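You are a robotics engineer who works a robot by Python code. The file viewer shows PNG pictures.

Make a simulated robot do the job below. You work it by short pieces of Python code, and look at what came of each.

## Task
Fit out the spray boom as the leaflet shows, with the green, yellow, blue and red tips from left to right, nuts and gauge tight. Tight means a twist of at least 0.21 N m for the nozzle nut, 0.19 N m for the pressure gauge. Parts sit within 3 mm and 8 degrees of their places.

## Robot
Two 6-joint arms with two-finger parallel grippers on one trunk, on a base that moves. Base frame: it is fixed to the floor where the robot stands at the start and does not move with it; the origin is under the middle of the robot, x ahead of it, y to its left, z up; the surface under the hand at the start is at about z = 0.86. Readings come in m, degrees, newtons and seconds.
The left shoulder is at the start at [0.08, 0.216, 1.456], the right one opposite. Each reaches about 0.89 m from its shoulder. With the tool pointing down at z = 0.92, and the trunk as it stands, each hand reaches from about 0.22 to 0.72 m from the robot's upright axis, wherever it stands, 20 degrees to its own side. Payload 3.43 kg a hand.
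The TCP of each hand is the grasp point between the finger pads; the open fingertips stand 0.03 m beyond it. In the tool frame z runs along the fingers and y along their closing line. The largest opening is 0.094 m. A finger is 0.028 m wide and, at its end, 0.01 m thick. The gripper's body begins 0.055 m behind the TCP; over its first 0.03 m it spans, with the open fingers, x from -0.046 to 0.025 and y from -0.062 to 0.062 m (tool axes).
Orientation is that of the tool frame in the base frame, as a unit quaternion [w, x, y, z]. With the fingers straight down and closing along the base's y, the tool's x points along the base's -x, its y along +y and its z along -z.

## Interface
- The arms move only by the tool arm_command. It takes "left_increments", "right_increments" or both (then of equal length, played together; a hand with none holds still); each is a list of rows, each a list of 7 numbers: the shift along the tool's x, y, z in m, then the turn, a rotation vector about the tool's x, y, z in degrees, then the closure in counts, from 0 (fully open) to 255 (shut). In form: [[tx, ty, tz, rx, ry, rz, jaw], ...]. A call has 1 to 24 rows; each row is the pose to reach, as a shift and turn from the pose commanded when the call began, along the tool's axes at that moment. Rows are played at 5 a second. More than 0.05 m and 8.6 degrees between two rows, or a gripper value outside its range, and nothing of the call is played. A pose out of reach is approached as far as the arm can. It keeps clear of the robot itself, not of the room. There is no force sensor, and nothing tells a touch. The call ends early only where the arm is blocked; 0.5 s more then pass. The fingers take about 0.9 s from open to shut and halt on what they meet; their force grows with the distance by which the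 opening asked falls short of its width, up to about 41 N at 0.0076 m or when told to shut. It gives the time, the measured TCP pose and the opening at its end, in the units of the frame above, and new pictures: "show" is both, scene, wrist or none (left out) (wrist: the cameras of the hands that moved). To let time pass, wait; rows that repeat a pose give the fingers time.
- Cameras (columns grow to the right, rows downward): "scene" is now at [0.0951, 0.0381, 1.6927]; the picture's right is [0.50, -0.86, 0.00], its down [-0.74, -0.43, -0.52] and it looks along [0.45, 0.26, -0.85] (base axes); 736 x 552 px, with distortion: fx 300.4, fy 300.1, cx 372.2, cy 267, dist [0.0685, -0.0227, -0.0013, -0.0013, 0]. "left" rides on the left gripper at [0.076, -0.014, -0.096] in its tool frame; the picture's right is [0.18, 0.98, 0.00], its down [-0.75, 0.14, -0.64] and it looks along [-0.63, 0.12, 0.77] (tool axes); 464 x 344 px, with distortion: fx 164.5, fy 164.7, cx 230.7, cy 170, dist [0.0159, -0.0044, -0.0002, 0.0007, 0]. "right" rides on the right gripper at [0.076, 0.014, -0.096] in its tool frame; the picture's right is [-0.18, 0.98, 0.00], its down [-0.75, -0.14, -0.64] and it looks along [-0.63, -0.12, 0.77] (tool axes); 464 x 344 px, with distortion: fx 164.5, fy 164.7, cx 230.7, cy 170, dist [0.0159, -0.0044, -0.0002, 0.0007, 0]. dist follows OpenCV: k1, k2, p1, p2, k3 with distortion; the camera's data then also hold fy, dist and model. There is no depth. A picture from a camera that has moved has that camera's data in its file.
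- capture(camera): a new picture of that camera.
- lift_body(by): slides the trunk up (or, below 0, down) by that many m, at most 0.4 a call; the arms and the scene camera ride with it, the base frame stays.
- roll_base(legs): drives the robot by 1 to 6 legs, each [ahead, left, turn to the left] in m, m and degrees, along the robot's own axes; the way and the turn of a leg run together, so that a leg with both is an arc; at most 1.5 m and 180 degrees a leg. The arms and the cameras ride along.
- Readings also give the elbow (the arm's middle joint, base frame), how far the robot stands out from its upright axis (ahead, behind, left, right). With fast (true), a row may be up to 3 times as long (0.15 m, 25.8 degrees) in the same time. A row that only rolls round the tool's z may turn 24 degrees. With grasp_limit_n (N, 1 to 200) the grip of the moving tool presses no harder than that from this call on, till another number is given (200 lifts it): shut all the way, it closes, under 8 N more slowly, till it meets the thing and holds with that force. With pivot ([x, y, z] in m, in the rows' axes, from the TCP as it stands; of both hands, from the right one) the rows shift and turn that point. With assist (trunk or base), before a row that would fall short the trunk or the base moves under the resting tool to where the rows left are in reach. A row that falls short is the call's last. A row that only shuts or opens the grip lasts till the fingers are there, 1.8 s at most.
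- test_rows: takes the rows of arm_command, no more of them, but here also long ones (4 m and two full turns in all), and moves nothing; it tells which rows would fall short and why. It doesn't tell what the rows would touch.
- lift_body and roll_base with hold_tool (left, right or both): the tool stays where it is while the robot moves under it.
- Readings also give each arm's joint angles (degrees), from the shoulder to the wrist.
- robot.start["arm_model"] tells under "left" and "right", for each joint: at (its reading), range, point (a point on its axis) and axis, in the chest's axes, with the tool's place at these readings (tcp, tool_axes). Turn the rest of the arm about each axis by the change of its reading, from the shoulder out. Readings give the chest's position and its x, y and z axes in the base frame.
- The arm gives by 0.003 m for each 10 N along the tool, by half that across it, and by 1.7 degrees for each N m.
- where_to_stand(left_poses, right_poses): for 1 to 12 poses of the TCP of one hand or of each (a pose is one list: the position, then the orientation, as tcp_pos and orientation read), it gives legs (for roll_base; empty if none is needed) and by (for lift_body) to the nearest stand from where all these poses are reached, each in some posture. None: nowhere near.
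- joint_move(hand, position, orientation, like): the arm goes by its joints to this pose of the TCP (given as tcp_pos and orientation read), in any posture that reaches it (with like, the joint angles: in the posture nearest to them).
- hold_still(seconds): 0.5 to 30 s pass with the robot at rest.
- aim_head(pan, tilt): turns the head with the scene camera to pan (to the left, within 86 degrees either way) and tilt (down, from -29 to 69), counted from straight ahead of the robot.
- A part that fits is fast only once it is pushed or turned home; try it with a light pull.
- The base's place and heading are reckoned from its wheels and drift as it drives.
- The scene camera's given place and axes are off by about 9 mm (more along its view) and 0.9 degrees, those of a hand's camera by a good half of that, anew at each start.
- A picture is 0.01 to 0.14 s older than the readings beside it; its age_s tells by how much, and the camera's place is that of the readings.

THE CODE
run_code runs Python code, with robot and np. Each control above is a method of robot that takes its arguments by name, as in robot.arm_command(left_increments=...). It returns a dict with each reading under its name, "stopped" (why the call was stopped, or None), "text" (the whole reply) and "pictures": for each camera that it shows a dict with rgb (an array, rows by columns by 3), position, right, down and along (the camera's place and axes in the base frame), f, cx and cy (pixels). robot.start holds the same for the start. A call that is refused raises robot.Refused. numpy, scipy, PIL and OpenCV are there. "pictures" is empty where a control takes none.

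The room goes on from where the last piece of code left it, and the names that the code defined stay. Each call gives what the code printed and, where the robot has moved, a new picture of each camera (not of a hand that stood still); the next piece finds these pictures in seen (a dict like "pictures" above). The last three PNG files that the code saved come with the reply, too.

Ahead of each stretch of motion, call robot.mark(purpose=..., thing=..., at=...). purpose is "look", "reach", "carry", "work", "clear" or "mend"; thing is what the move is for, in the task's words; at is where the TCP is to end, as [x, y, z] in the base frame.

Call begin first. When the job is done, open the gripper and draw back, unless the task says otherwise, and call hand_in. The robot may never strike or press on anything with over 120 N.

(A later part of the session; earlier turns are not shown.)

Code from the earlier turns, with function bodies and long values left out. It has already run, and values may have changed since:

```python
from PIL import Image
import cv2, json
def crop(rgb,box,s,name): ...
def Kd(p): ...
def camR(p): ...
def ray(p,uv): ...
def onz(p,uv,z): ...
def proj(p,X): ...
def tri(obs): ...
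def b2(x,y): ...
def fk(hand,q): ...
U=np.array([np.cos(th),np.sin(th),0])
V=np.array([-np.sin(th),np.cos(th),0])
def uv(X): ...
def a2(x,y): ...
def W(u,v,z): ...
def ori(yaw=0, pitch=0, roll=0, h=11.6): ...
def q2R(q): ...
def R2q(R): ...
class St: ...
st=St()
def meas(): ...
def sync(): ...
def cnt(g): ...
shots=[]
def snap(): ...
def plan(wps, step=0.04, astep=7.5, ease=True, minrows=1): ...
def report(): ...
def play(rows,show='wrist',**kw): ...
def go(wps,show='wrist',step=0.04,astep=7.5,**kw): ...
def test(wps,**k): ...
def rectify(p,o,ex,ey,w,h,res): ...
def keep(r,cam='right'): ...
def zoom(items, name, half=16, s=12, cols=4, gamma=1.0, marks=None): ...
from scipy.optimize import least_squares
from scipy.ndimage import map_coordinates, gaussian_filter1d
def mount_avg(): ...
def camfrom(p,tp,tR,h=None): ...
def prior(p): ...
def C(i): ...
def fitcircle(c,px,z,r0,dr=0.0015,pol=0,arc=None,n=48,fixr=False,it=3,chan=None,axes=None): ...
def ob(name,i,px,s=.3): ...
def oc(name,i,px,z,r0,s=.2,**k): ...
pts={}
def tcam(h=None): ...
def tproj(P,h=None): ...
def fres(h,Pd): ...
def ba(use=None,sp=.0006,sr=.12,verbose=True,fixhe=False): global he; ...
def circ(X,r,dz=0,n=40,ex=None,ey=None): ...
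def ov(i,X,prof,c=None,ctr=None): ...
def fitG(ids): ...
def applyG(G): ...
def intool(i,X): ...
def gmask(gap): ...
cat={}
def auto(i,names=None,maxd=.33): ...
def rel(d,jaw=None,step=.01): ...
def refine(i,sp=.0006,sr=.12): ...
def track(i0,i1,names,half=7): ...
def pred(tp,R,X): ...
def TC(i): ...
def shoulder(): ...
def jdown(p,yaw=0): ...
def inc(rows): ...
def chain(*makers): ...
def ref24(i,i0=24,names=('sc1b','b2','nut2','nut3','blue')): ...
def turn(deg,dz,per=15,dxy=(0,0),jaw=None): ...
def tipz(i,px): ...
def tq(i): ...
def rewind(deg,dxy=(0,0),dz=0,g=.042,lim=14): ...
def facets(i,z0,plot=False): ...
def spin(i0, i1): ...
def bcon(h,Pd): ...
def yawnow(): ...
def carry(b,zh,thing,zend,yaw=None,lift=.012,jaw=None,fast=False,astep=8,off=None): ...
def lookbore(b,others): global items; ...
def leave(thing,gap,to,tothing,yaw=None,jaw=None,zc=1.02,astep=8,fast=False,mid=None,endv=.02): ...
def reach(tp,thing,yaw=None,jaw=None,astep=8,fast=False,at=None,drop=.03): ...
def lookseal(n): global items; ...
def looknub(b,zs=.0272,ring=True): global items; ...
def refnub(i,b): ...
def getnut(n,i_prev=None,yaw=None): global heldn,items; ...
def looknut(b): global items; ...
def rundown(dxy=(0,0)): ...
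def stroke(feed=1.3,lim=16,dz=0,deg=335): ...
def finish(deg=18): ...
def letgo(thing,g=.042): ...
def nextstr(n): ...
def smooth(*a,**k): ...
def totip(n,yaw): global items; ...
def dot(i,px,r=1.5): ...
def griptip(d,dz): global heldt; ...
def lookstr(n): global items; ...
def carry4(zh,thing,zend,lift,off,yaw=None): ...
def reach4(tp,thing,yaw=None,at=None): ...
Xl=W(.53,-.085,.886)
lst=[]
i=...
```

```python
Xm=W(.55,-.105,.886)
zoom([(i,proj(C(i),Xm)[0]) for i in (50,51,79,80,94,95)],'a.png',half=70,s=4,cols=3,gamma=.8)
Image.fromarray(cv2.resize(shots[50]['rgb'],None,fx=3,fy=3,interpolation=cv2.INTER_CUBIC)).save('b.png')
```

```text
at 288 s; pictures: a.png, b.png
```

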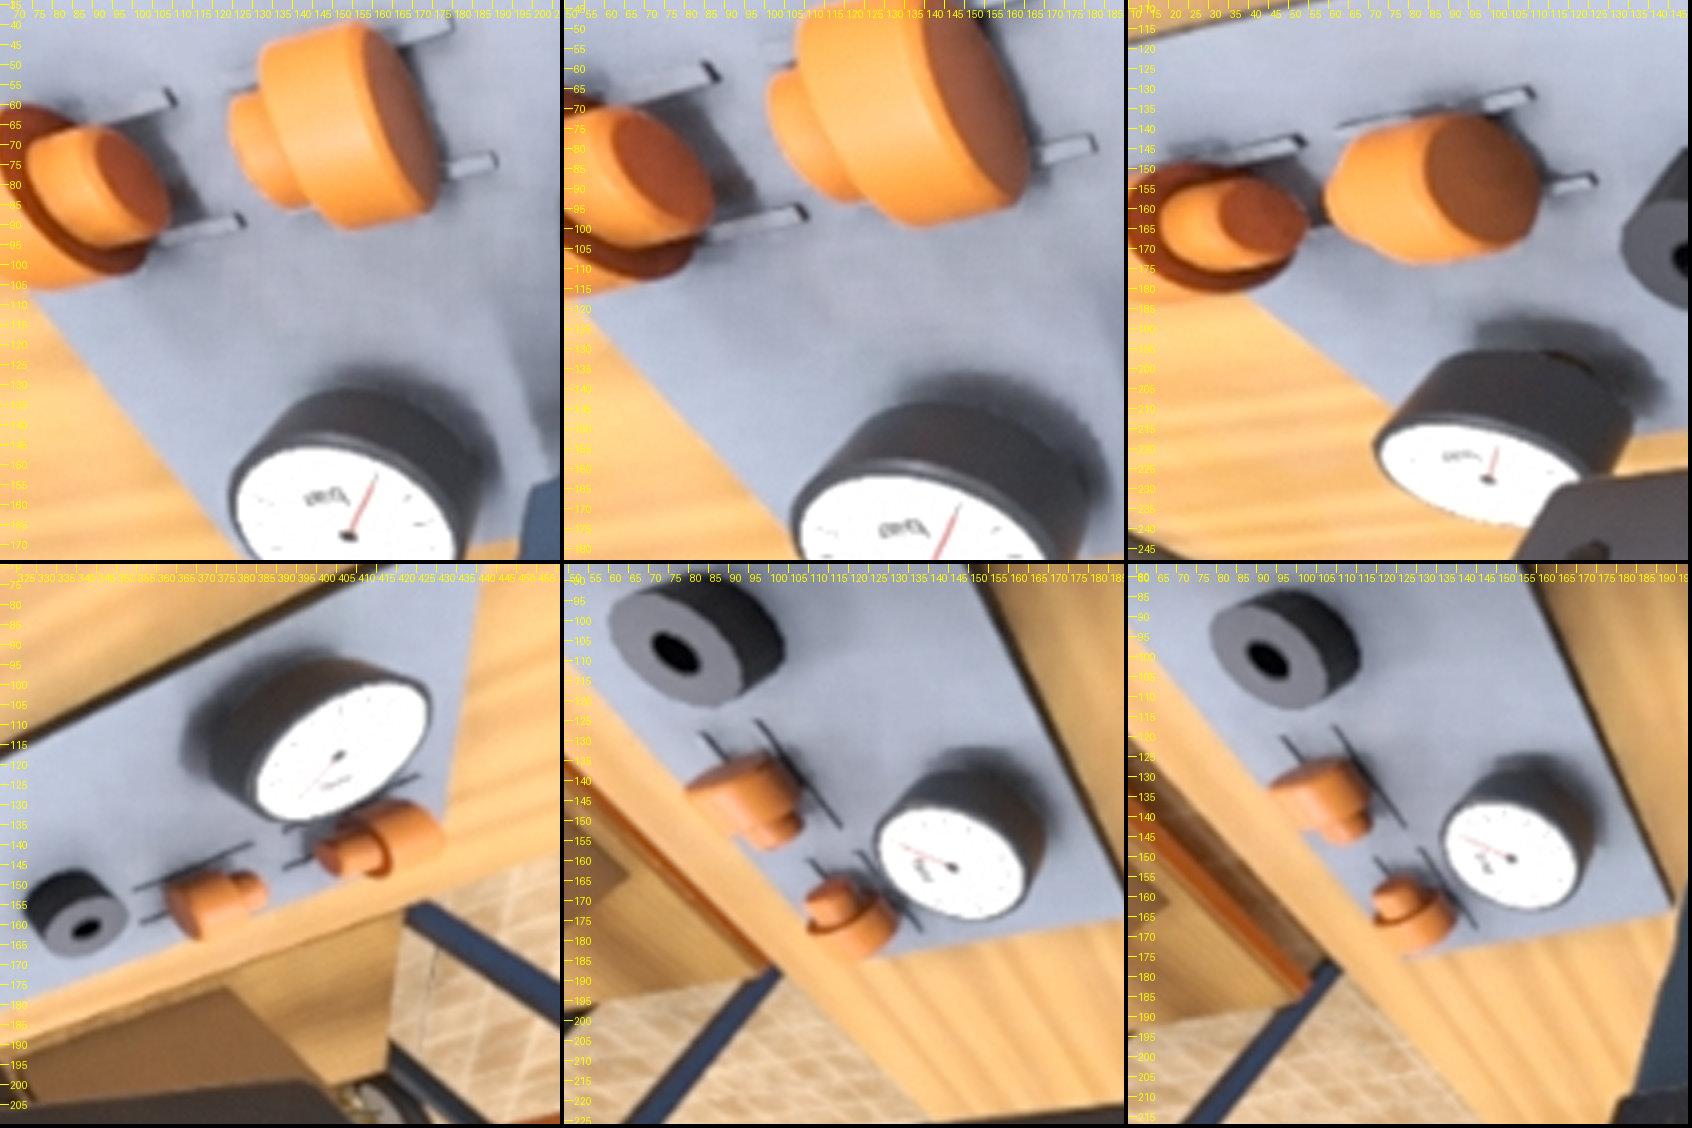

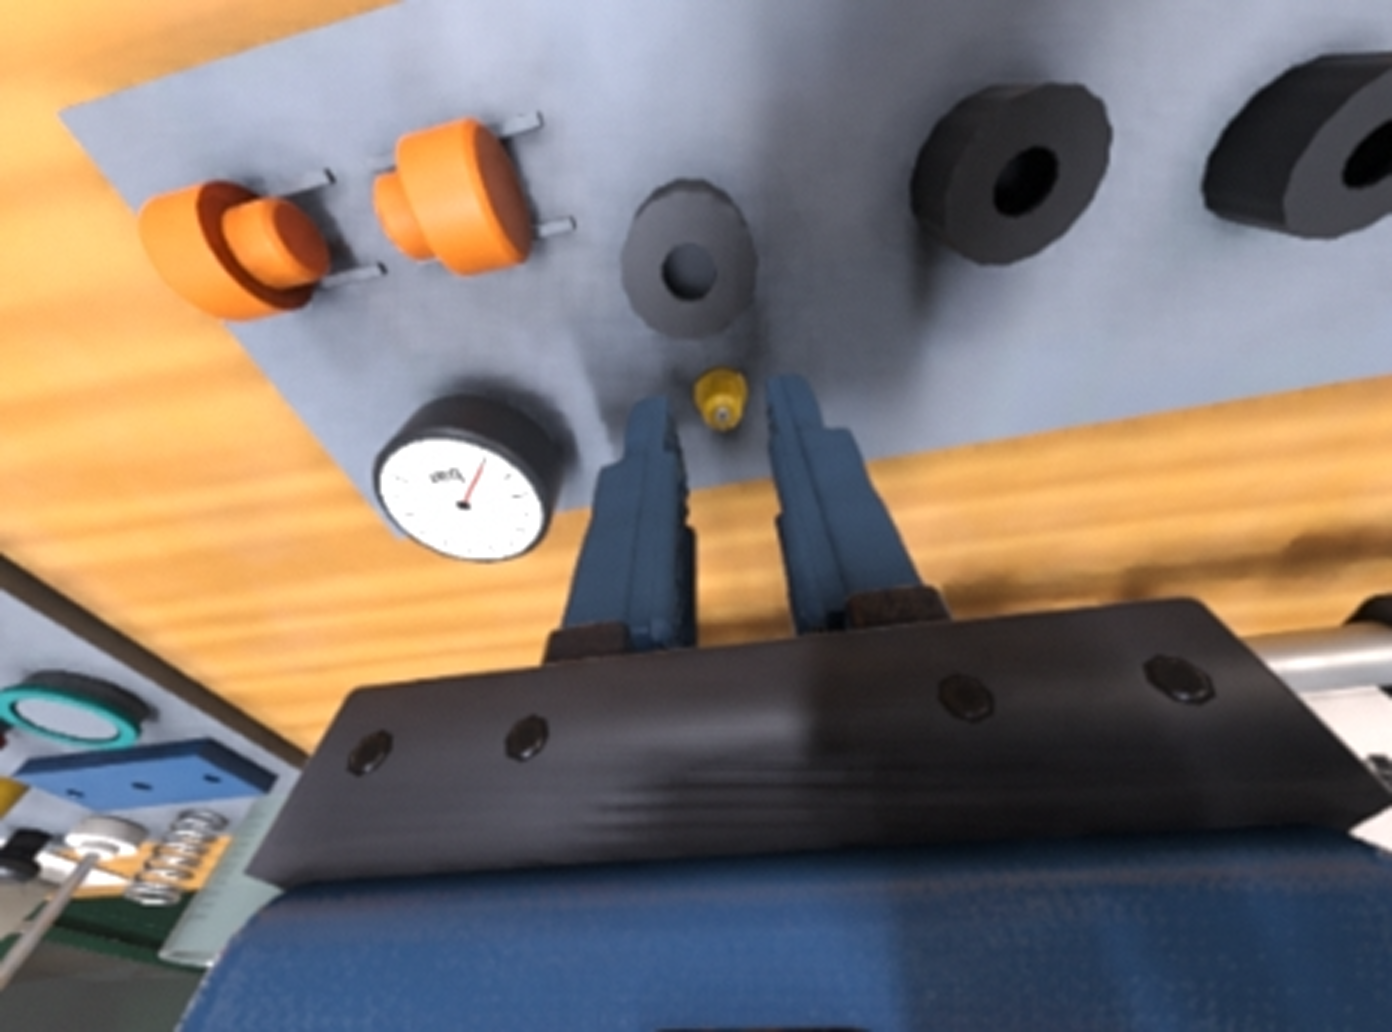

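```python
def axframe(a):
    a=a/np.linalg.norm(a);e1=np.cross(a,[0,0,1.]) if abs(a[2])<.9 else np.cross(a,U);e1/=np.linalg.norm(e1);return a,e1,np.cross(a,e1)
def ring(X,a,r,s=0,n=60):
    a,e1,e2=axframe(a);t=np.linspace(0,2*np.pi,n,endpoint=False)
    return X+a*s+r*(np.cos(t)[:,None]*e1+np.sin(t)[:,None]*e2)
from scipy.spatial import ConvexHull
def hullsd(P,Q):
    eq=ConvexHull(P).equations
    return (Q@eq[:,:2].T+eq[:,2]).max(1)
def capparts(X,a,sz):
    R1,L1,R2,L2,ch=sz
    return [np.vstack([ring(X,a,R1-ch,0),ring(X,a,R1,ch),ring(X,a,R1,L1)]),np.vstack([ring(X,a,R2,L1-.002),ring(X,a,R2,L2-ch),ring(X,a,R2-ch,L2)])]
def silh(c,parts):
    Ps=[proj(c,p) for p in parts];out=[];nr=[]
    for k,P in enumerate(Ps):
        h=ConvexHull(P);Vv=P[h.vertices]
        for a_,b_ in zip(Vv,np.roll(Vv,-1,0)):
            L=np.linalg.norm(b_-a_)
            if L<1e-6: continue
            n=max(1,int(round(L/1.0)));t=(b_-a_)/L
            for s in (np.arange(n)+.5)/n:
                out.append((a_+(b_-a_)*s,np.array([t[1],-t[0]]),k,L/n))
    Q=np.array([o[0] for o in out]);N=np.array([o[1] for o in out]);K=np.array([o[2] for o in out]);Wt=np.array([o[3] for o in out])
    ok=np.ones(len(Q),bool)
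    for k,P in enumerate(Ps): ok&=(K==k)|(hullsd(P,Q)>.7)
    return Q[ok],N[ok],Wt[ok]
def edges(c,Q,N,f,rng=3.,thr=0):
    img=f(c['rgb'].astype(float));t=np.linspace(-rng,rng,int(rng*10)+1)
    S=Q[:,None,:]+N[:,None,:]*t[None,:,None]
    v=map_coordinates(img,[S[...,1].ravel(),S[...,0].ravel()],order=3,mode='nearest').reshape(len(Q),-1)
    g=-gaussian_filter1d(v,2.5,axis=1,order=1,mode='nearest')/(t[1]-t[0]);j=g[:,1:-1].argmax(1)+1;ii=np.arange(len(Q))
    a,b,cc=g[ii,j-1],g[ii,j],g[ii,j+1];off=np.clip(.5*(a-cc)/(a-2*b+cc-1e-9),-1,1)
    E=Q+N*(t[j]+off*(t[1]-t[0]))[:,None]
    ok=(b>thr)&(E[:,0]>2)&(E[:,0]<461)&(E[:,1]>2)&(E[:,1]<341)&(j>1)&(j<len(t)-2)
    return E[ok],b[ok],ok
def usd(c,parts,E): return np.min([hullsd(proj(c,p),E) for p in parts],0)
orange=lambda im:(im[...,0]-im[...,1])/(im.sum(2)+30)*300
def capaxis(yaw,pit): return np.cos(np.radians(pit))*(np.cos(np.radians(yaw))*V-np.sin(np.radians(yaw))*U)+np.sin(np.radians(pit))*np.array([0,0,1.])
def unpack(x):
    sz=tuple(x[10:15]*1e-3)
    return [(W(*x[0:3]*1e-3),capaxis(x[3],x[4]),sz),(W(*x[5:8]*1e-3),capaxis(x[8],x[9]),sz)]
# first guesses
print(uv(tri([(C(50),(165.5,63)),(C(79),(97.5,155)),(C(51),(149,63))])[0]),uv(tri([(C(50),(97,79)),(C(79),(43,162.5)),(C(80),(399,145))])[0]))
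```

```text
[ 0.5286 -0.0707  0.8888] [ 0.5296 -0.1204  0.8855]
at 288 s; pictures: none, as the robot has not moved
```

```python
xc=np.array([528.6,-70.7,888,180,-5, 529.6,-148,888,0,-5, 15.5,16,9,28,1.0])
use=[50,51,79,80,81,92,94,95]
def capfit(xc,use,rng,sel=(0,1),free=None):
    dat=[]
    for i in use:
        c=C(i)
        for k in sel:
            X,a,sz=unpack(xc)[k]
            Q,N,Wt=silh(c,capparts(X,a,sz));E,b,ok=edges(c,Q,N,orange,rng,thr=5)
            dat.append((i,c,k,E))
    free=np.arange(len(xc)) if free is None else np.array(free)
    def f(y):
        x=xc.copy();x[free]=y;P=unpack(x)
        return np.concatenate([usd(c,capparts(*P[k]),E) for i,c,k,E in dat if len(E)])
    s=least_squares(f,xc[free],loss='cauchy',f_scale=.4,diff_step=None,x_scale=1.)
    x=xc.copy();x[free]=s.x
    return x,dat,np.median(np.abs(s.fun))
for rng in (5,3,2):
    xc,dat,e=capfit(xc,use,rng);print(xc.round(1),e)
its=[]
for i in use:
    c=C(i);o=[]
    for k,(X,a,sz) in enumerate(unpack(xc)): o.append((silh(c,capparts(X,a,sz))[0][::2],(0,255,0)))
    o+=[(E[::2],(0,0,255)) for j,_,k,E in dat if j==i]
    its.append((i,proj(c,W(.53,-.108,.887))[0],o))
zoom(its[:3],'a.png',half=65,s=5,cols=3);zoom(its[3:],'b.png',half=40,s=6,cols=3)
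```

```text
[ 529.6  -72.1  886.9  182.4   -4.2  530.5 -148.2  885.3    2.1   -2.7   13.9   14.3    8.5   24.6    0. ] 0.3998357035248361
[ 530.   -70.7  886.   181.3    0.3  530.5 -149.2  886.     1.3   -4.1   13.6   16.     8.2   27.     1.5] 0.40341644454873204
[ 530.   -72.3  886.9  181.5   -5.2  530.6 -147.6  885.1    2.1    0.7   13.6   14.     8.4   24.4   -0.1] 0.378146558240104
at 288 s; pictures: a.png, b.png
```

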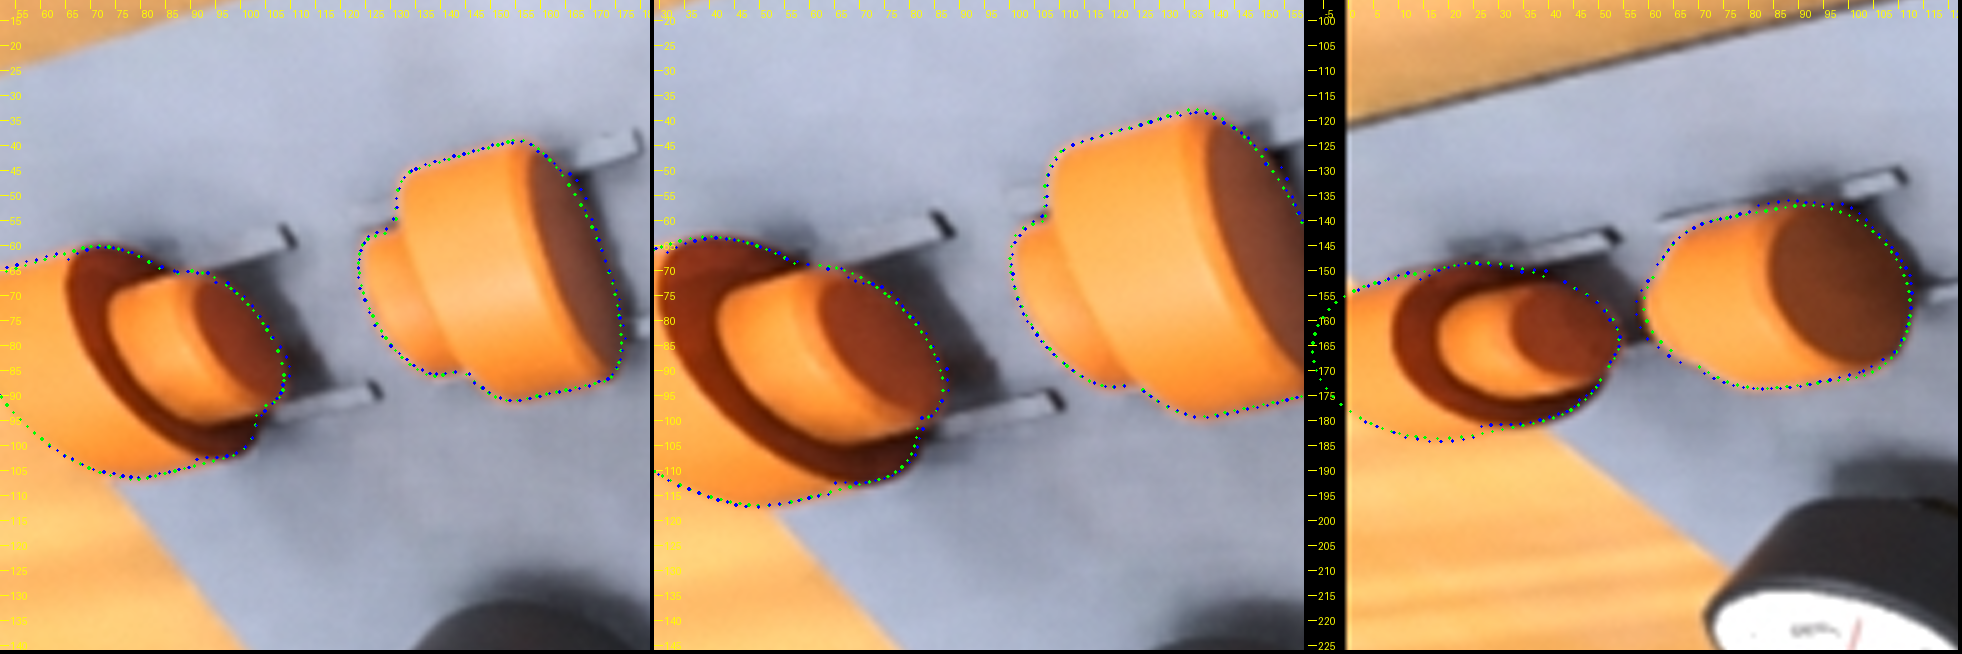

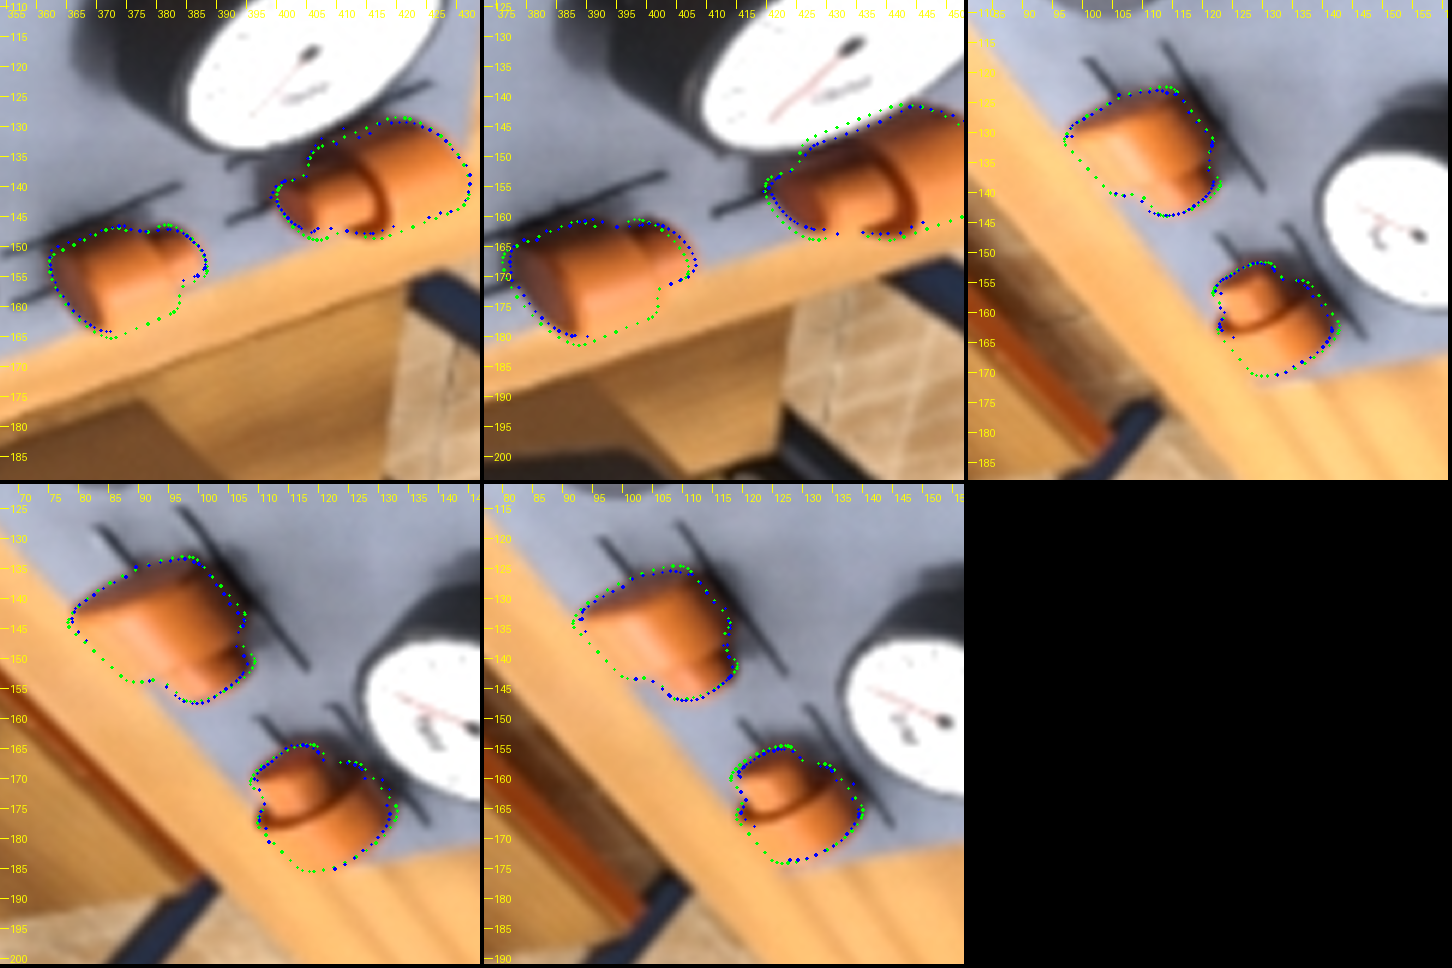

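```python
getnut('nut4',yaw=(0,22.5))
```

```text
t 289.8 stop None uvz [ 0.551  -0.0301  0.9066] err mm [-0.6  1.6  0.3] rot [ 0.    0.   -0.23] gap 0.0484 q [26.1, 4.0, 0.0, 95.2, 0.0, -99.2, -48.9] chest 1.4566
shot 107
nut4 107 [0.3  1.42] d 12.2 res 0.06 
refined 107 1 [-0.73 -0.37 -0.56] [-0.    0.01 -0.  ] vs cmd [-0.9   0.8   0.62] cost 2.8
nut4 [-0.1475 -2.0171 12.9513] [-0.2442 -2.0159 12.9513] 0.006059749998928043 0.07328880549555225
at 290 s; pictures: scene, right, a.png
```

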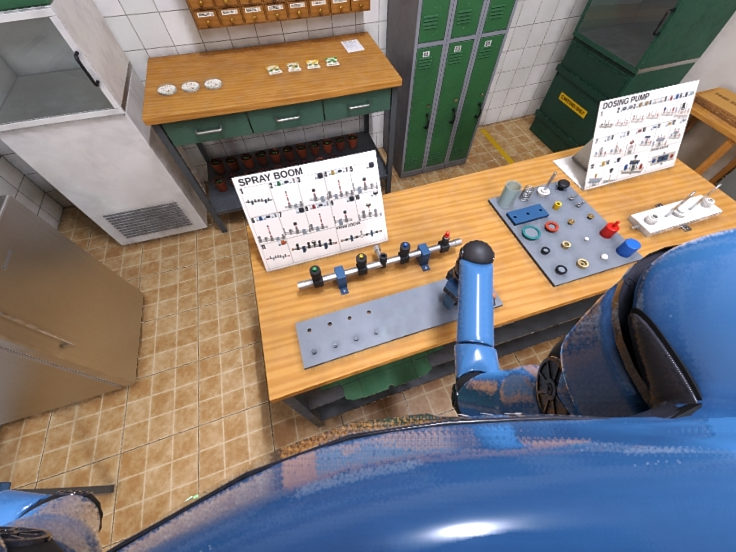

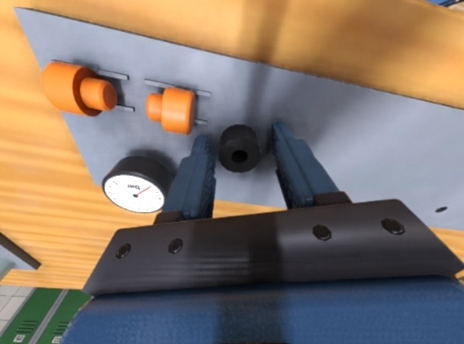

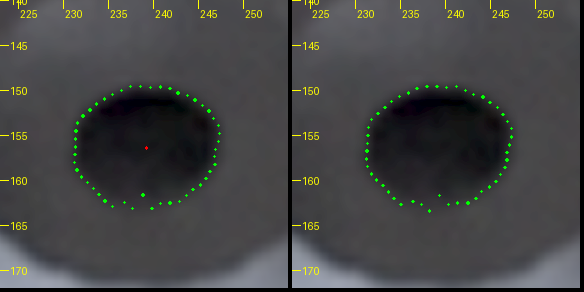

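```python
go([rel([-.2,-1.8,.2]),(None,None,255)],grasp_limit_n=16,show=None)
heldn=np.array([0,0,.0127]);cat.pop('nut4')
carry('b4',1.027,'nozzle nut',.985,yaw=(22.5,145),fast=True,astep=15,off=W(0,0,-.0003))
looknut('b4')
```

```text
t 292.3 stop None uvz [ 0.5512 -0.0334  0.9059] err mm [-1.2 -0.1 -0.2] rot [-0.03  0.11 -0.23] gap 0.0303 q [26.3, 4.4, 0.0, 94.7, -0.1, -99.2, -49.1] chest 1.4567
clear [(93, -26), (69, -9), (47, 4), (24, 7), (3, 5), (0, 0)] j6 111.3
t 295.2 stop None uvz [ 0.7267 -0.0698  1.0261] err mm [-1.5  0.2 -0.6] rot [0.16 0.2  0.14] gap 0.0303 q [21.7, 35.8, 0.0, 69.4, 0.1, -104.9, -166.7] chest 1.4566
shot 108
g 108 [-0.17  0.34] d 11.68 res 0.21 
refined 108 1 [ 0.02 -0.16 -0.25] [-0.04 -0.01 -0.  ] vs cmd [-0.91 -0.01  0.06] cost 0.5
b4 [ 0.4273 -0.4093 69.9214] flange [-0.0779  0.1449 69.6182] nut [ 0.6889  0.0006 12.7   ]
at 295 s; pictures: scene, right, a.png, b.png
```

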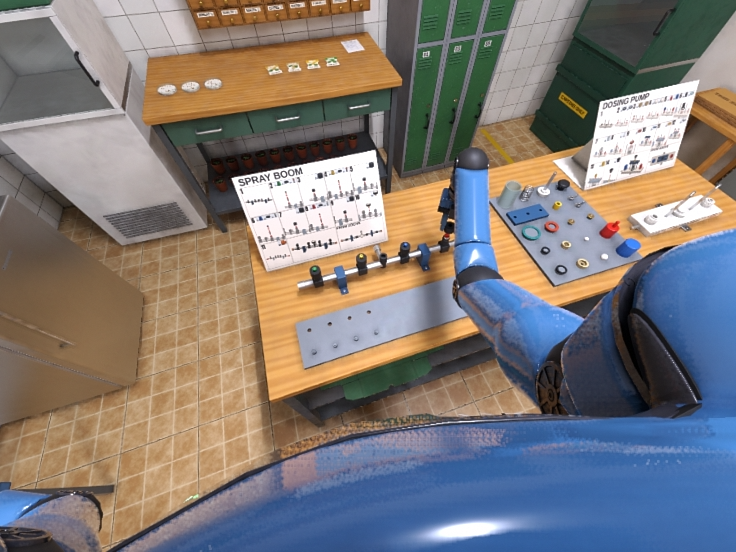

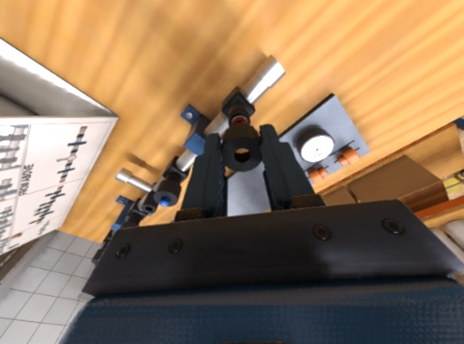

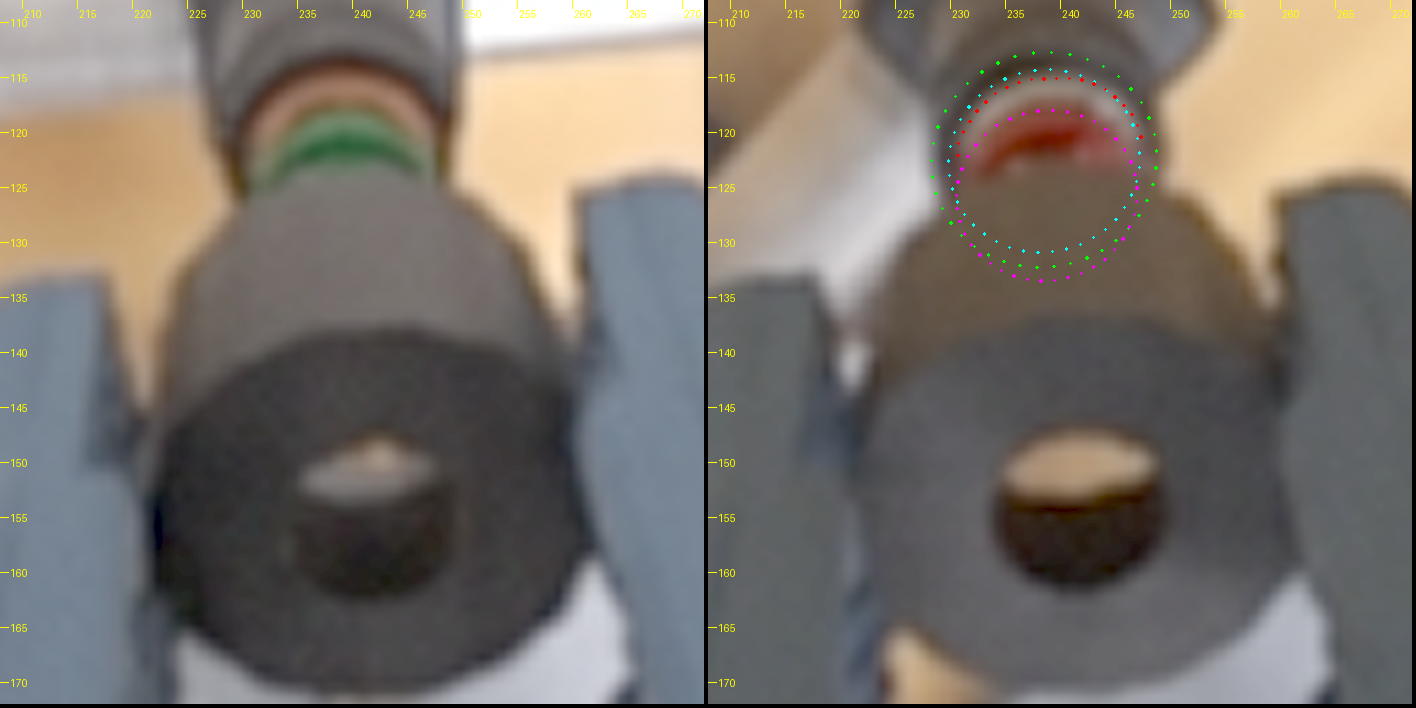

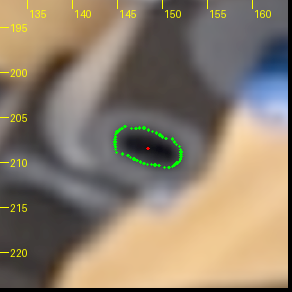

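```python
dx,dy=-.9,-.1
go([rel([dx,dy,12],step=.012),rel([dx,dy,27],step=.008),rel([dx,dy,39.3],step=.0025)])
i=len(shots)-1;tq(i);facets(i,.0128)
print(intool(i,pts['b4'])*1e3)
zoom([(i,(240,145)),(83,(240,145))],'a.png',gamma=.5,half=32,s=11)
```

```text
t 297.7 stop None uvz [ 0.7266 -0.0705  0.9871] err mm [-1.  -1.1 -0.3] rot [0.18 0.31 0.14] gap 0.0303 q [21.7, 34.9, 0.0, 63.9, 0.1, -98.5, -166.6] chest 1.4568
shot 109
twist lag deg: cam 0.22 tcp 0.14  j7 lag 0.1  dz mm -0.27
109 0.0303 [ 1.13  0.07 12.8 ] 31.4 n12 0.04@-5.9  n14 0.12@3.3  n16 0.15@3.1  n18 0.06@1.6  n20 0.02@-7.2
[ 0.2576 -1.3409 30.3   ]
at 298 s; pictures: scene, right, a.png
```

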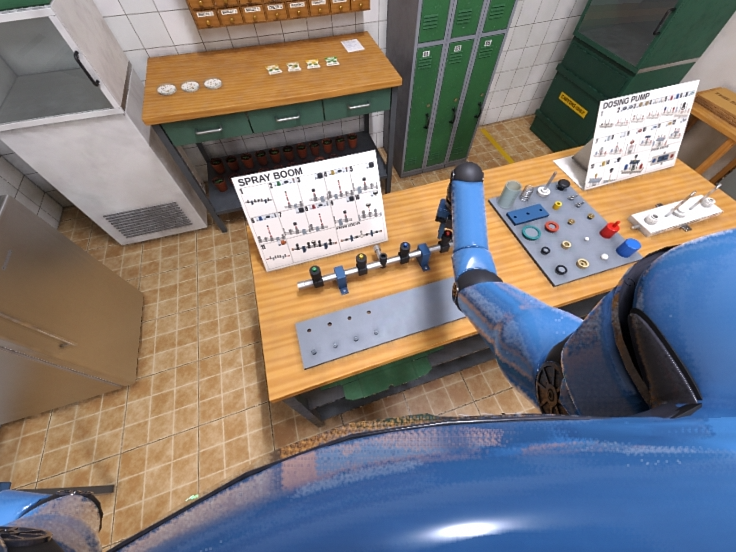

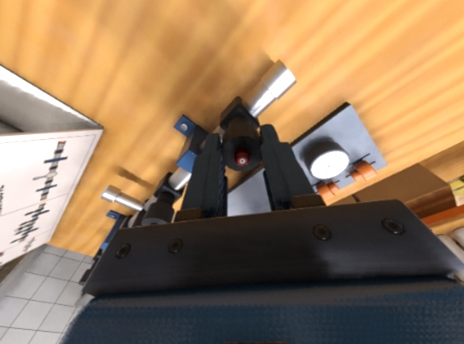

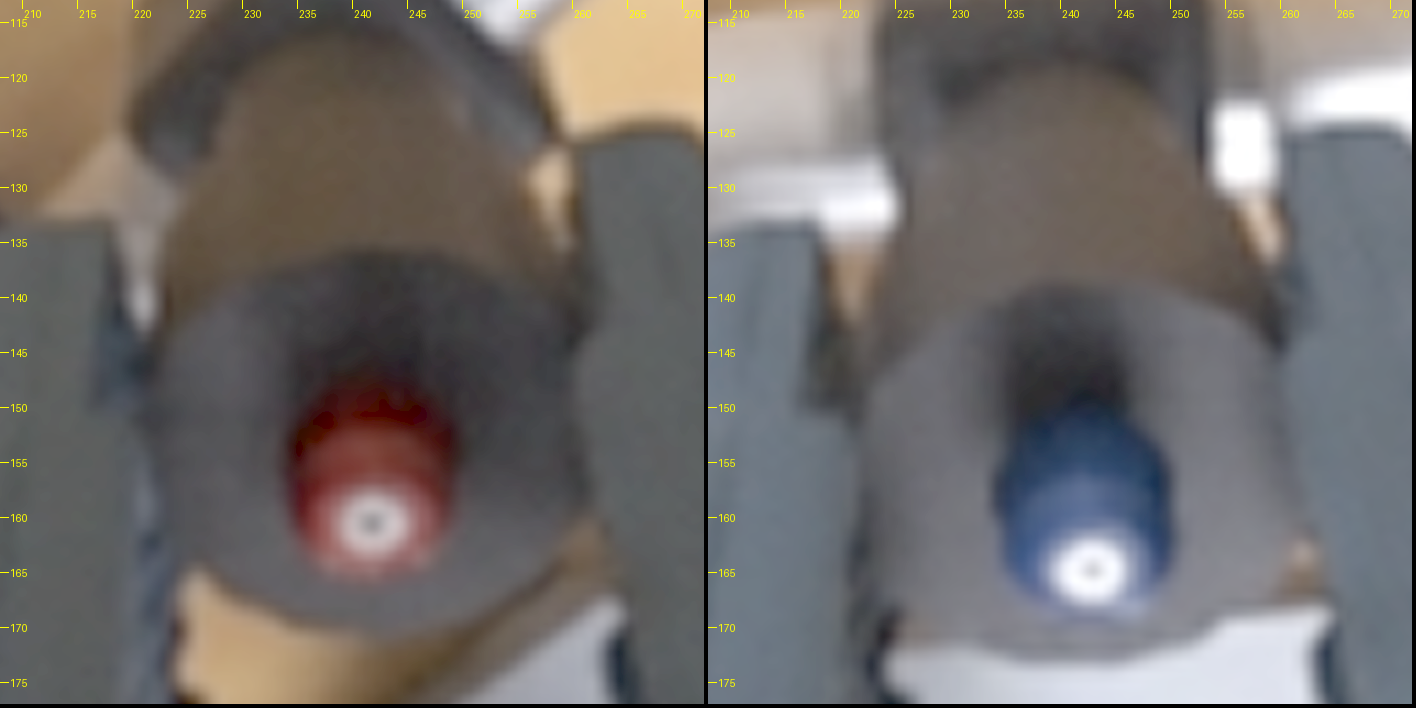

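```python
off_=np.array([.0008,0,0]);A4=st.p+st.R@off_;print(uv(A4),uv(pts['b4']))
robot.mark(purpose='work',thing='nozzle nut',at=(st.p-[0,0,.008]).tolist())
R_0=st.R.copy()
rows=chain(lambda:turn(16,2.8,per=8),lambda:turn(319,1.1,per=20))
rows=[(p+R_0@off_-R@off_,R,j) for p,R,j in rows]
play(rows,fast=True)
i=len(shots)-1;tq(i);facets(i,.0128)
zoom([(i,(240,145)),(83,(240,145))],'a.png',gamma=.5,half=32,s=11)
```

```text
[ 0.7282 -0.0699  0.9874] [ 0.7282 -0.07    0.9568]
t 301.7 stop None uvz [ 0.7284 -0.0712  0.9859] err mm [ 0.9 -1.5  2.4] rot [-0.11 -0.    0.11] gap 0.0303 q [21.7, 35.3, 0.0, 62.9, -0.1, -98.1, 168.3] chest 1.4571
shot 110
twist lag deg: cam 0.12 tcp 0.11  j7 lag 0.0  dz mm 2.48
110 0.0303 [ 1.   -0.12 12.8 ] 31.5 n12 0.09@-14.9  n14 0.08@10.0  n16 0.13@3.3  n18 0.10@1.5  n20 0.03@-5.0
at 302 s; pictures: scene, right, a.png
```

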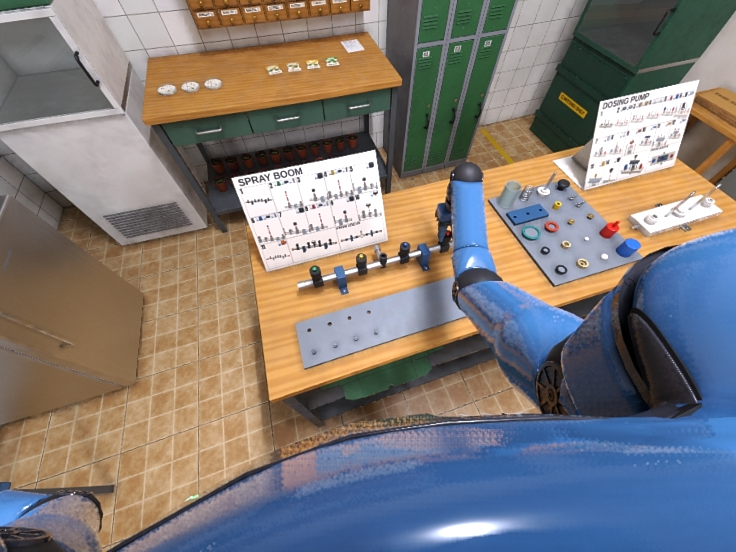

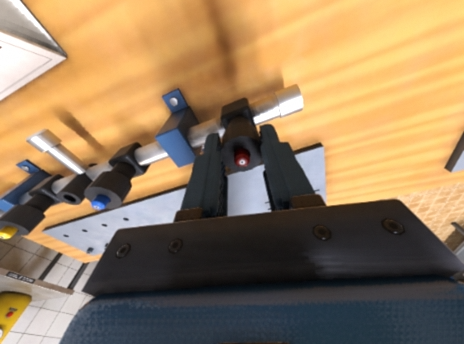

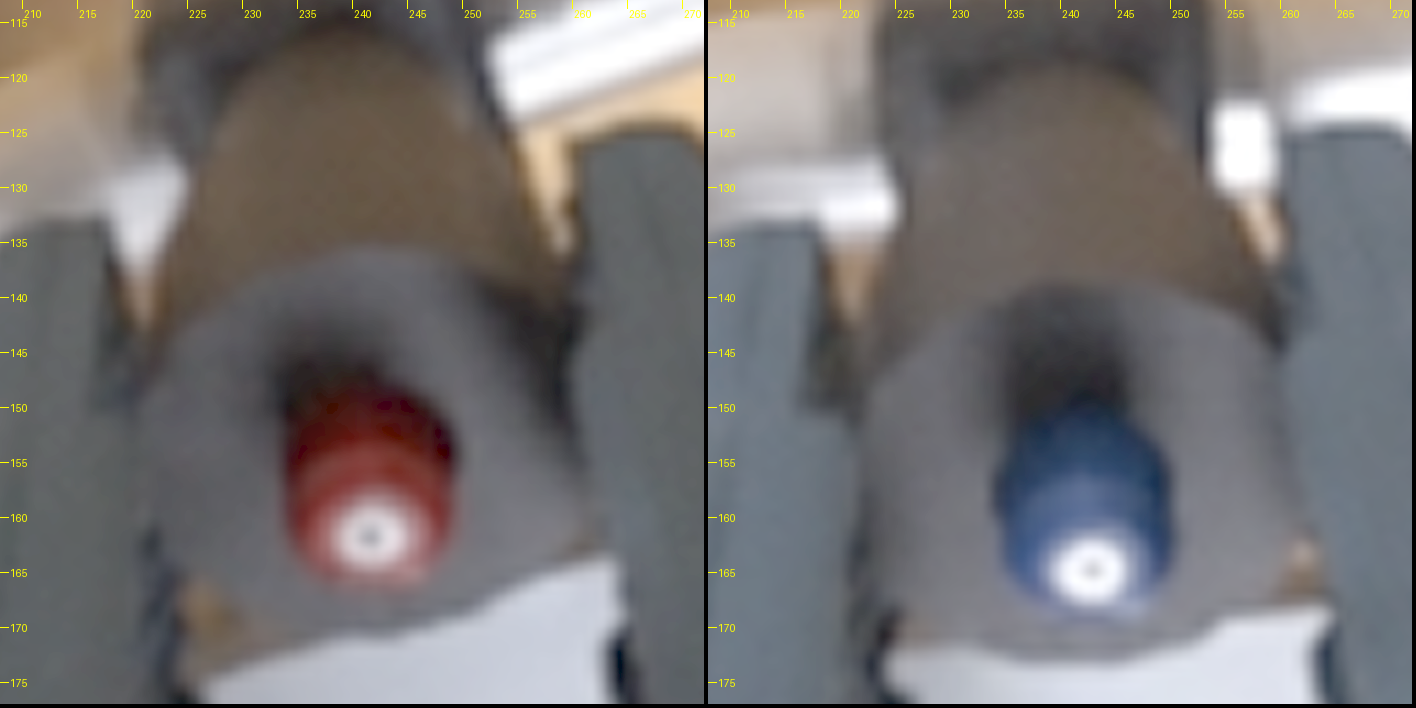

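```python
for j in (82,83,84,85): tq(j);print(j,uv(prior(shots[j])[0]) )
d_=uv(A4)-uv(st.p);print(d_)
rewind(335,lim=16,dz=1.0,dxy=(d_[0]*1e3,d_[1]*1e3+.4))
play(turn(335,1.3,per=20),fast=True)
i=len(shots)-1;tq(i);facets(i,.011)
zoom([(i,(240,145)),(83,(240,145)),(84,(240,145))],'a.png',gamma=.5,half=32,s=8)
```

```text
twist lag deg: cam 0.23 tcp 0.23  j7 lag 0.2  dz mm 1.57
82 [0.7248 0.0693 0.9852]
twist lag deg: cam 0.05 tcp 0.12  j7 lag 0.1  dz mm 0.09
83 [0.7267 0.0688 0.9814]
twist lag deg: cam 0.01 tcp 0.12  j7 lag 359.9  dz mm 0.2
84 [0.7256 0.0689 0.9799]
twist lag deg: cam 0.16 tcp 0.18  j7 lag 0.1  dz mm 1.01
85 [0.7249 0.069  0.9803]
[ 0.0008 -0.0001  0.0039]
t 306.4 stop None uvz [ 0.7271 -0.0696  0.9827] err mm [-1.2 -0.2  0.2] rot [-0.38 -0.15  0.03] gap 0.0312 q [21.6, 35.4, 0.0, 62.3, -0.2, -97.9, -166.7] chest 1.457
t 310.3 stop None uvz [ 0.7275 -0.071   0.9818] err mm [-0.7 -1.6  0.6] rot [ 0.   -0.11 -0.12] gap 0.0311 q [21.7, 35.2, 0.0, 62.3, 0.0, -97.7, 168.2] chest 1.4557
shot 111
twist lag deg: cam -0.02 tcp -0.12  j7 lag 359.9  dz mm -0.6
111 0.0311 [ 0.46 -0.18 11.  ] 31.7 n12 0.02@11.2  n14 0.09@0.7  n16 0.16@0.5  n18 0.11@0.1  n20 0.02@2.2
at 310 s; pictures: scene, right, a.png
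```

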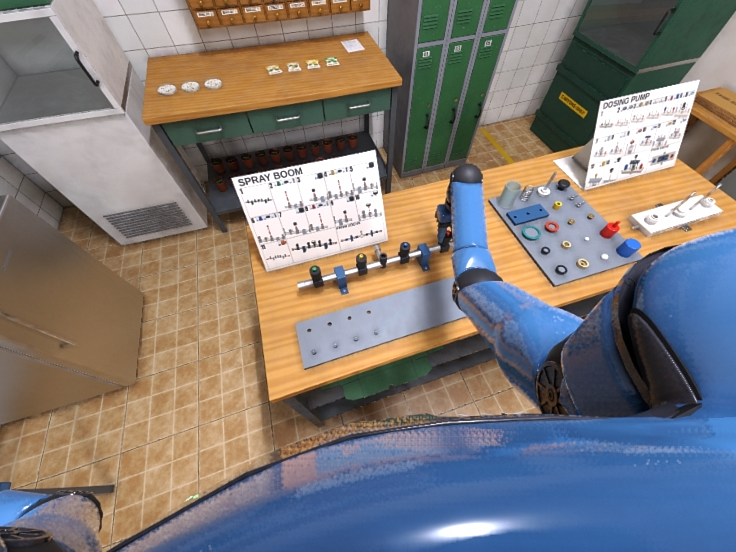

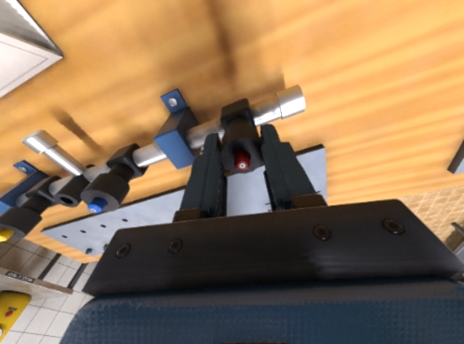

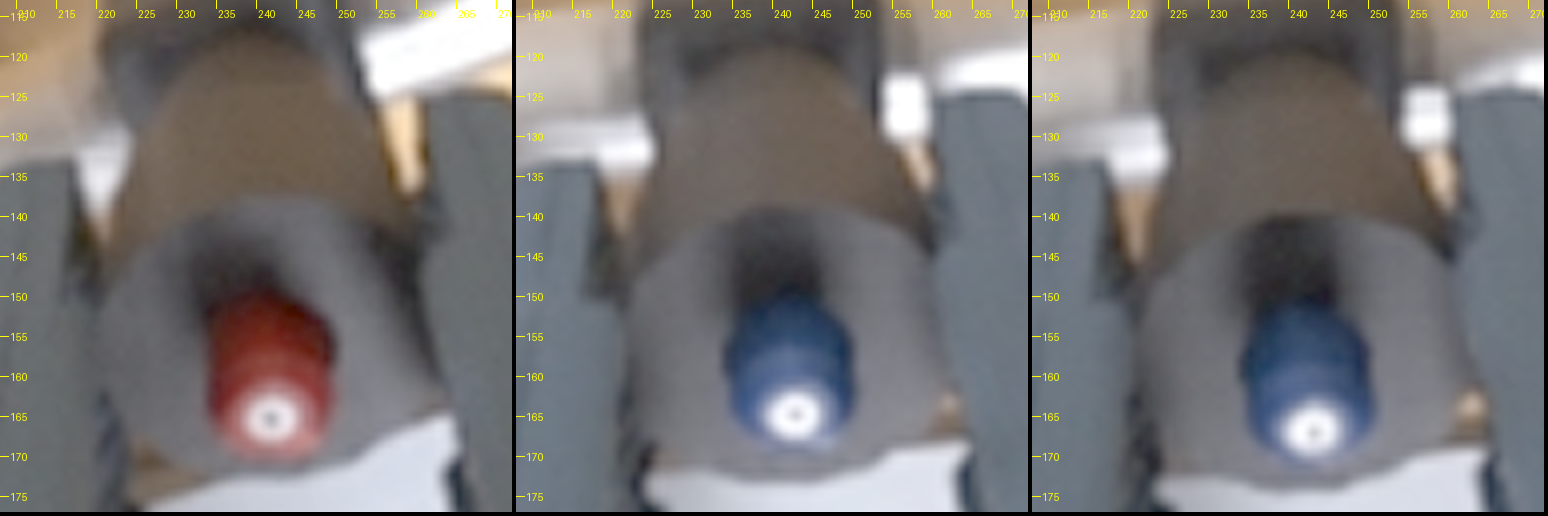

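```python
i=stroke(dz=.3)
zoom([(i,(240,145)),(84,(240,145))],'a.png',gamma=.5,half=32,s=8)
```

```text
t 315.0 stop None uvz [ 0.7274 -0.0707  0.9807] err mm [-0.8 -1.3 -0.2] rot [0.02 0.11 0.03] gap 0.0317 q [21.7, 35.1, 0.0, 62.6, 0.0, -97.5, -166.7] chest 1.4558
t 318.8 stop None uvz [ 0.7265 -0.0704  0.9801] err mm [-1.7 -1.   0.5] rot [-0.11 -0.12 -0.  ] gap 0.0316 q [21.7, 35.3, 0.0, 61.9, -0.1, -97.4, 168.1] chest 1.4557
shot 112
twist lag deg: cam -0.07 tcp -0.00  j7 lag 359.8  dz mm 0.53
112 0.0316 [ 1.03 -0.04 11.  ] 31.6 n12 0.03@-14.9  n14 0.02@-6.9  n16 0.06@-2.6  n18 0.12@-0.0  n20 0.05@-0.7
at 319 s; pictures: scene, a.png
```

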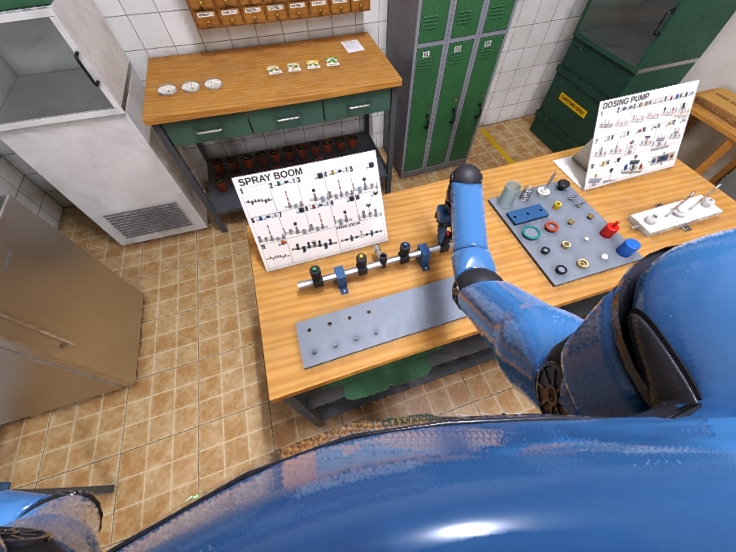

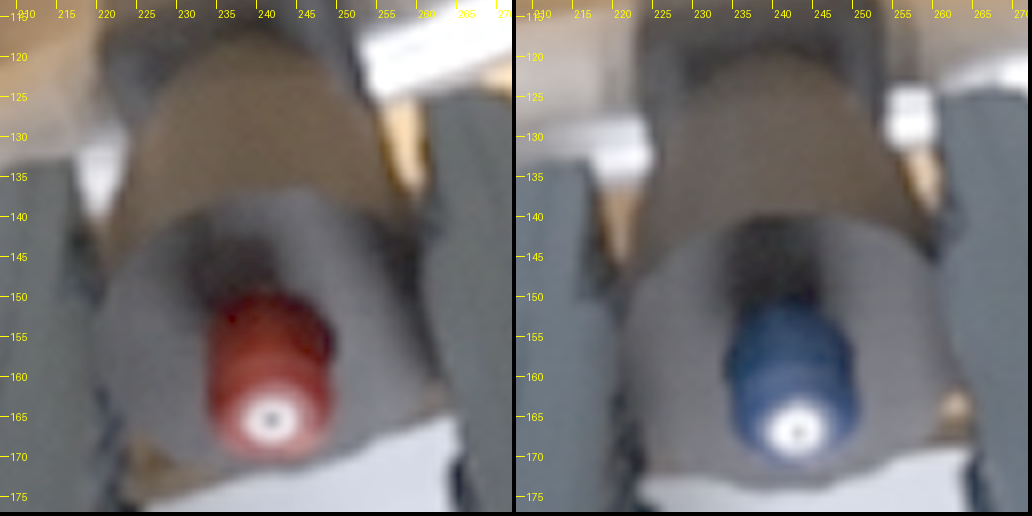

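```python
rewind(335,lim=30,dxy=(-.3,.2))
play(turn(105,.4,per=14),fast=True);i=len(shots)-1;tq(i);facets(i,.0102)
```

```text
t 324.3 stop None uvz [ 0.7266 -0.0708  0.9798] err mm [-1.3 -1.5  0.2] rot [ 0.11 -0.02 -0.44] gap 0.0304 q [21.7, 35.1, 0.0, 62.3, 0.2, -97.5, -167.1] chest 1.4557
t 326.4 stop None uvz [ 0.7303 -0.0699  0.9799] err mm [ 2.4 -0.6  0.7] rot [ 0.2  -0.16 -0.25] gap 0.0304 q [21.6, 35.2, 0.0, 62.1, 0.1, -97.0, -61.9] chest 1.4564
shot 113
twist lag deg: cam -0.26 tcp -0.25  j7 lag 359.7  dz mm 1.13
113 0.0304 [ 2.38 -0.1  10.2 ] 30.9 n12 0.02@13.5  n14 0.11@-5.9  n16 0.18@-5.4  n18 0.08@-4.2  n20 0.03@3.2
at 326 s; pictures: scene, right
```

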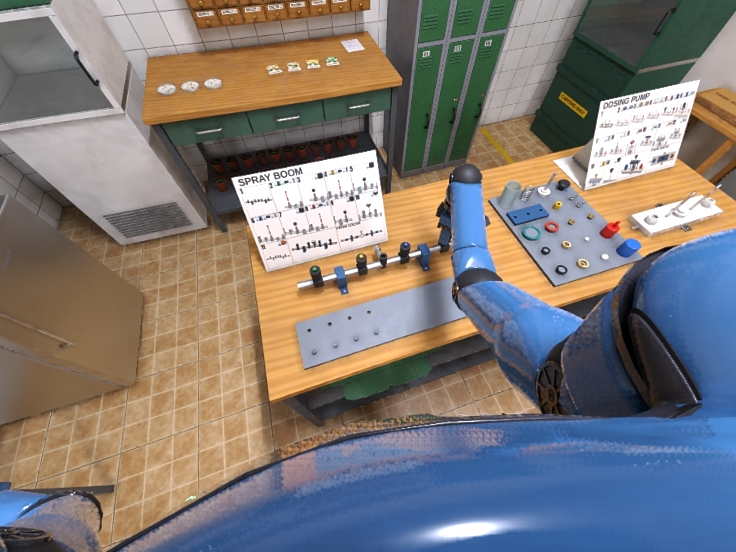

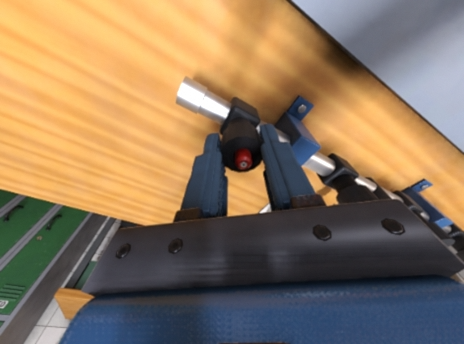

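```python
play(chain(lambda:plan([(st.p+W(.0008,.0002,0),None,255),(st.p+W(.0016,.0003,0),None,255)]),lambda:turn(22,0,per=3.7,dxy=(.3,-.4))),grasp_limit_n=41)
i=len(shots)-1;tq(i);facets(i,.0102)
```

```text
t 328.3 stop None uvz [ 0.7305 -0.0705  0.9794] err mm [ 0.7 -1.2  0.2] rot [ 0.    0.   -0.31] gap 0.03 q [21.6, 35.5, 0.0, 61.6, 0.0, -96.9, -40.0] chest 1.4565
shot 114
twist lag deg: cam -0.28 tcp -0.31  j7 lag 359.6  dz mm 0.45
114 0.03 [ 2.44 -0.07 10.2 ] 31.1 n12 0.03@13.9  n14 0.13@-6.5  n16 0.20@-5.0  n18 0.08@-3.3  n20 0.03@5.0
at 328 s; pictures: scene, right
```

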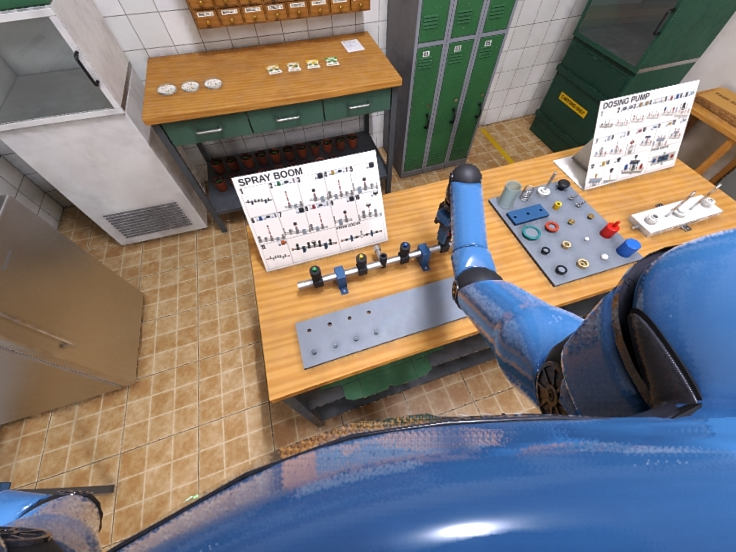

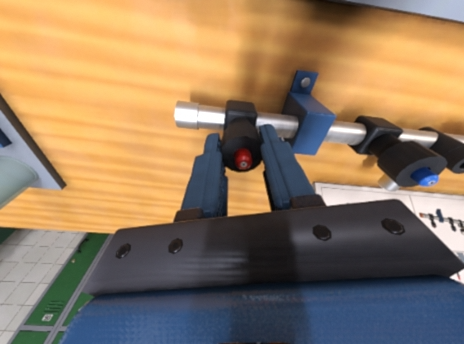

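```python
play(turn(18,0,per=3.6,dxy=(.1,-.6)),grasp_limit_n=41)
i=len(shots)-1;tq(i);facets(i,.0102)
```

```text
t 329.5 stop None uvz [ 0.7309 -0.071   0.9782] err mm [ 1.  -1.1 -1. ] rot [ 0.25 -0.2  -0.92] gap 0.03 q [21.6, 35.6, 0.0, 61.5, 0.0, -96.8, -22.6] chest 1.4565
shot 115
twist lag deg: cam -0.80 tcp -0.92  j7 lag 359.0  dz mm -0.29
115 0.03 [ 2.27 -0.02 10.2 ] 30.7 n12 0.03@14.4  n14 0.05@-5.9  n16 0.12@-5.7  n18 0.05@-3.2  n20 0.04@1.0
at 329 s; pictures: scene, right
```

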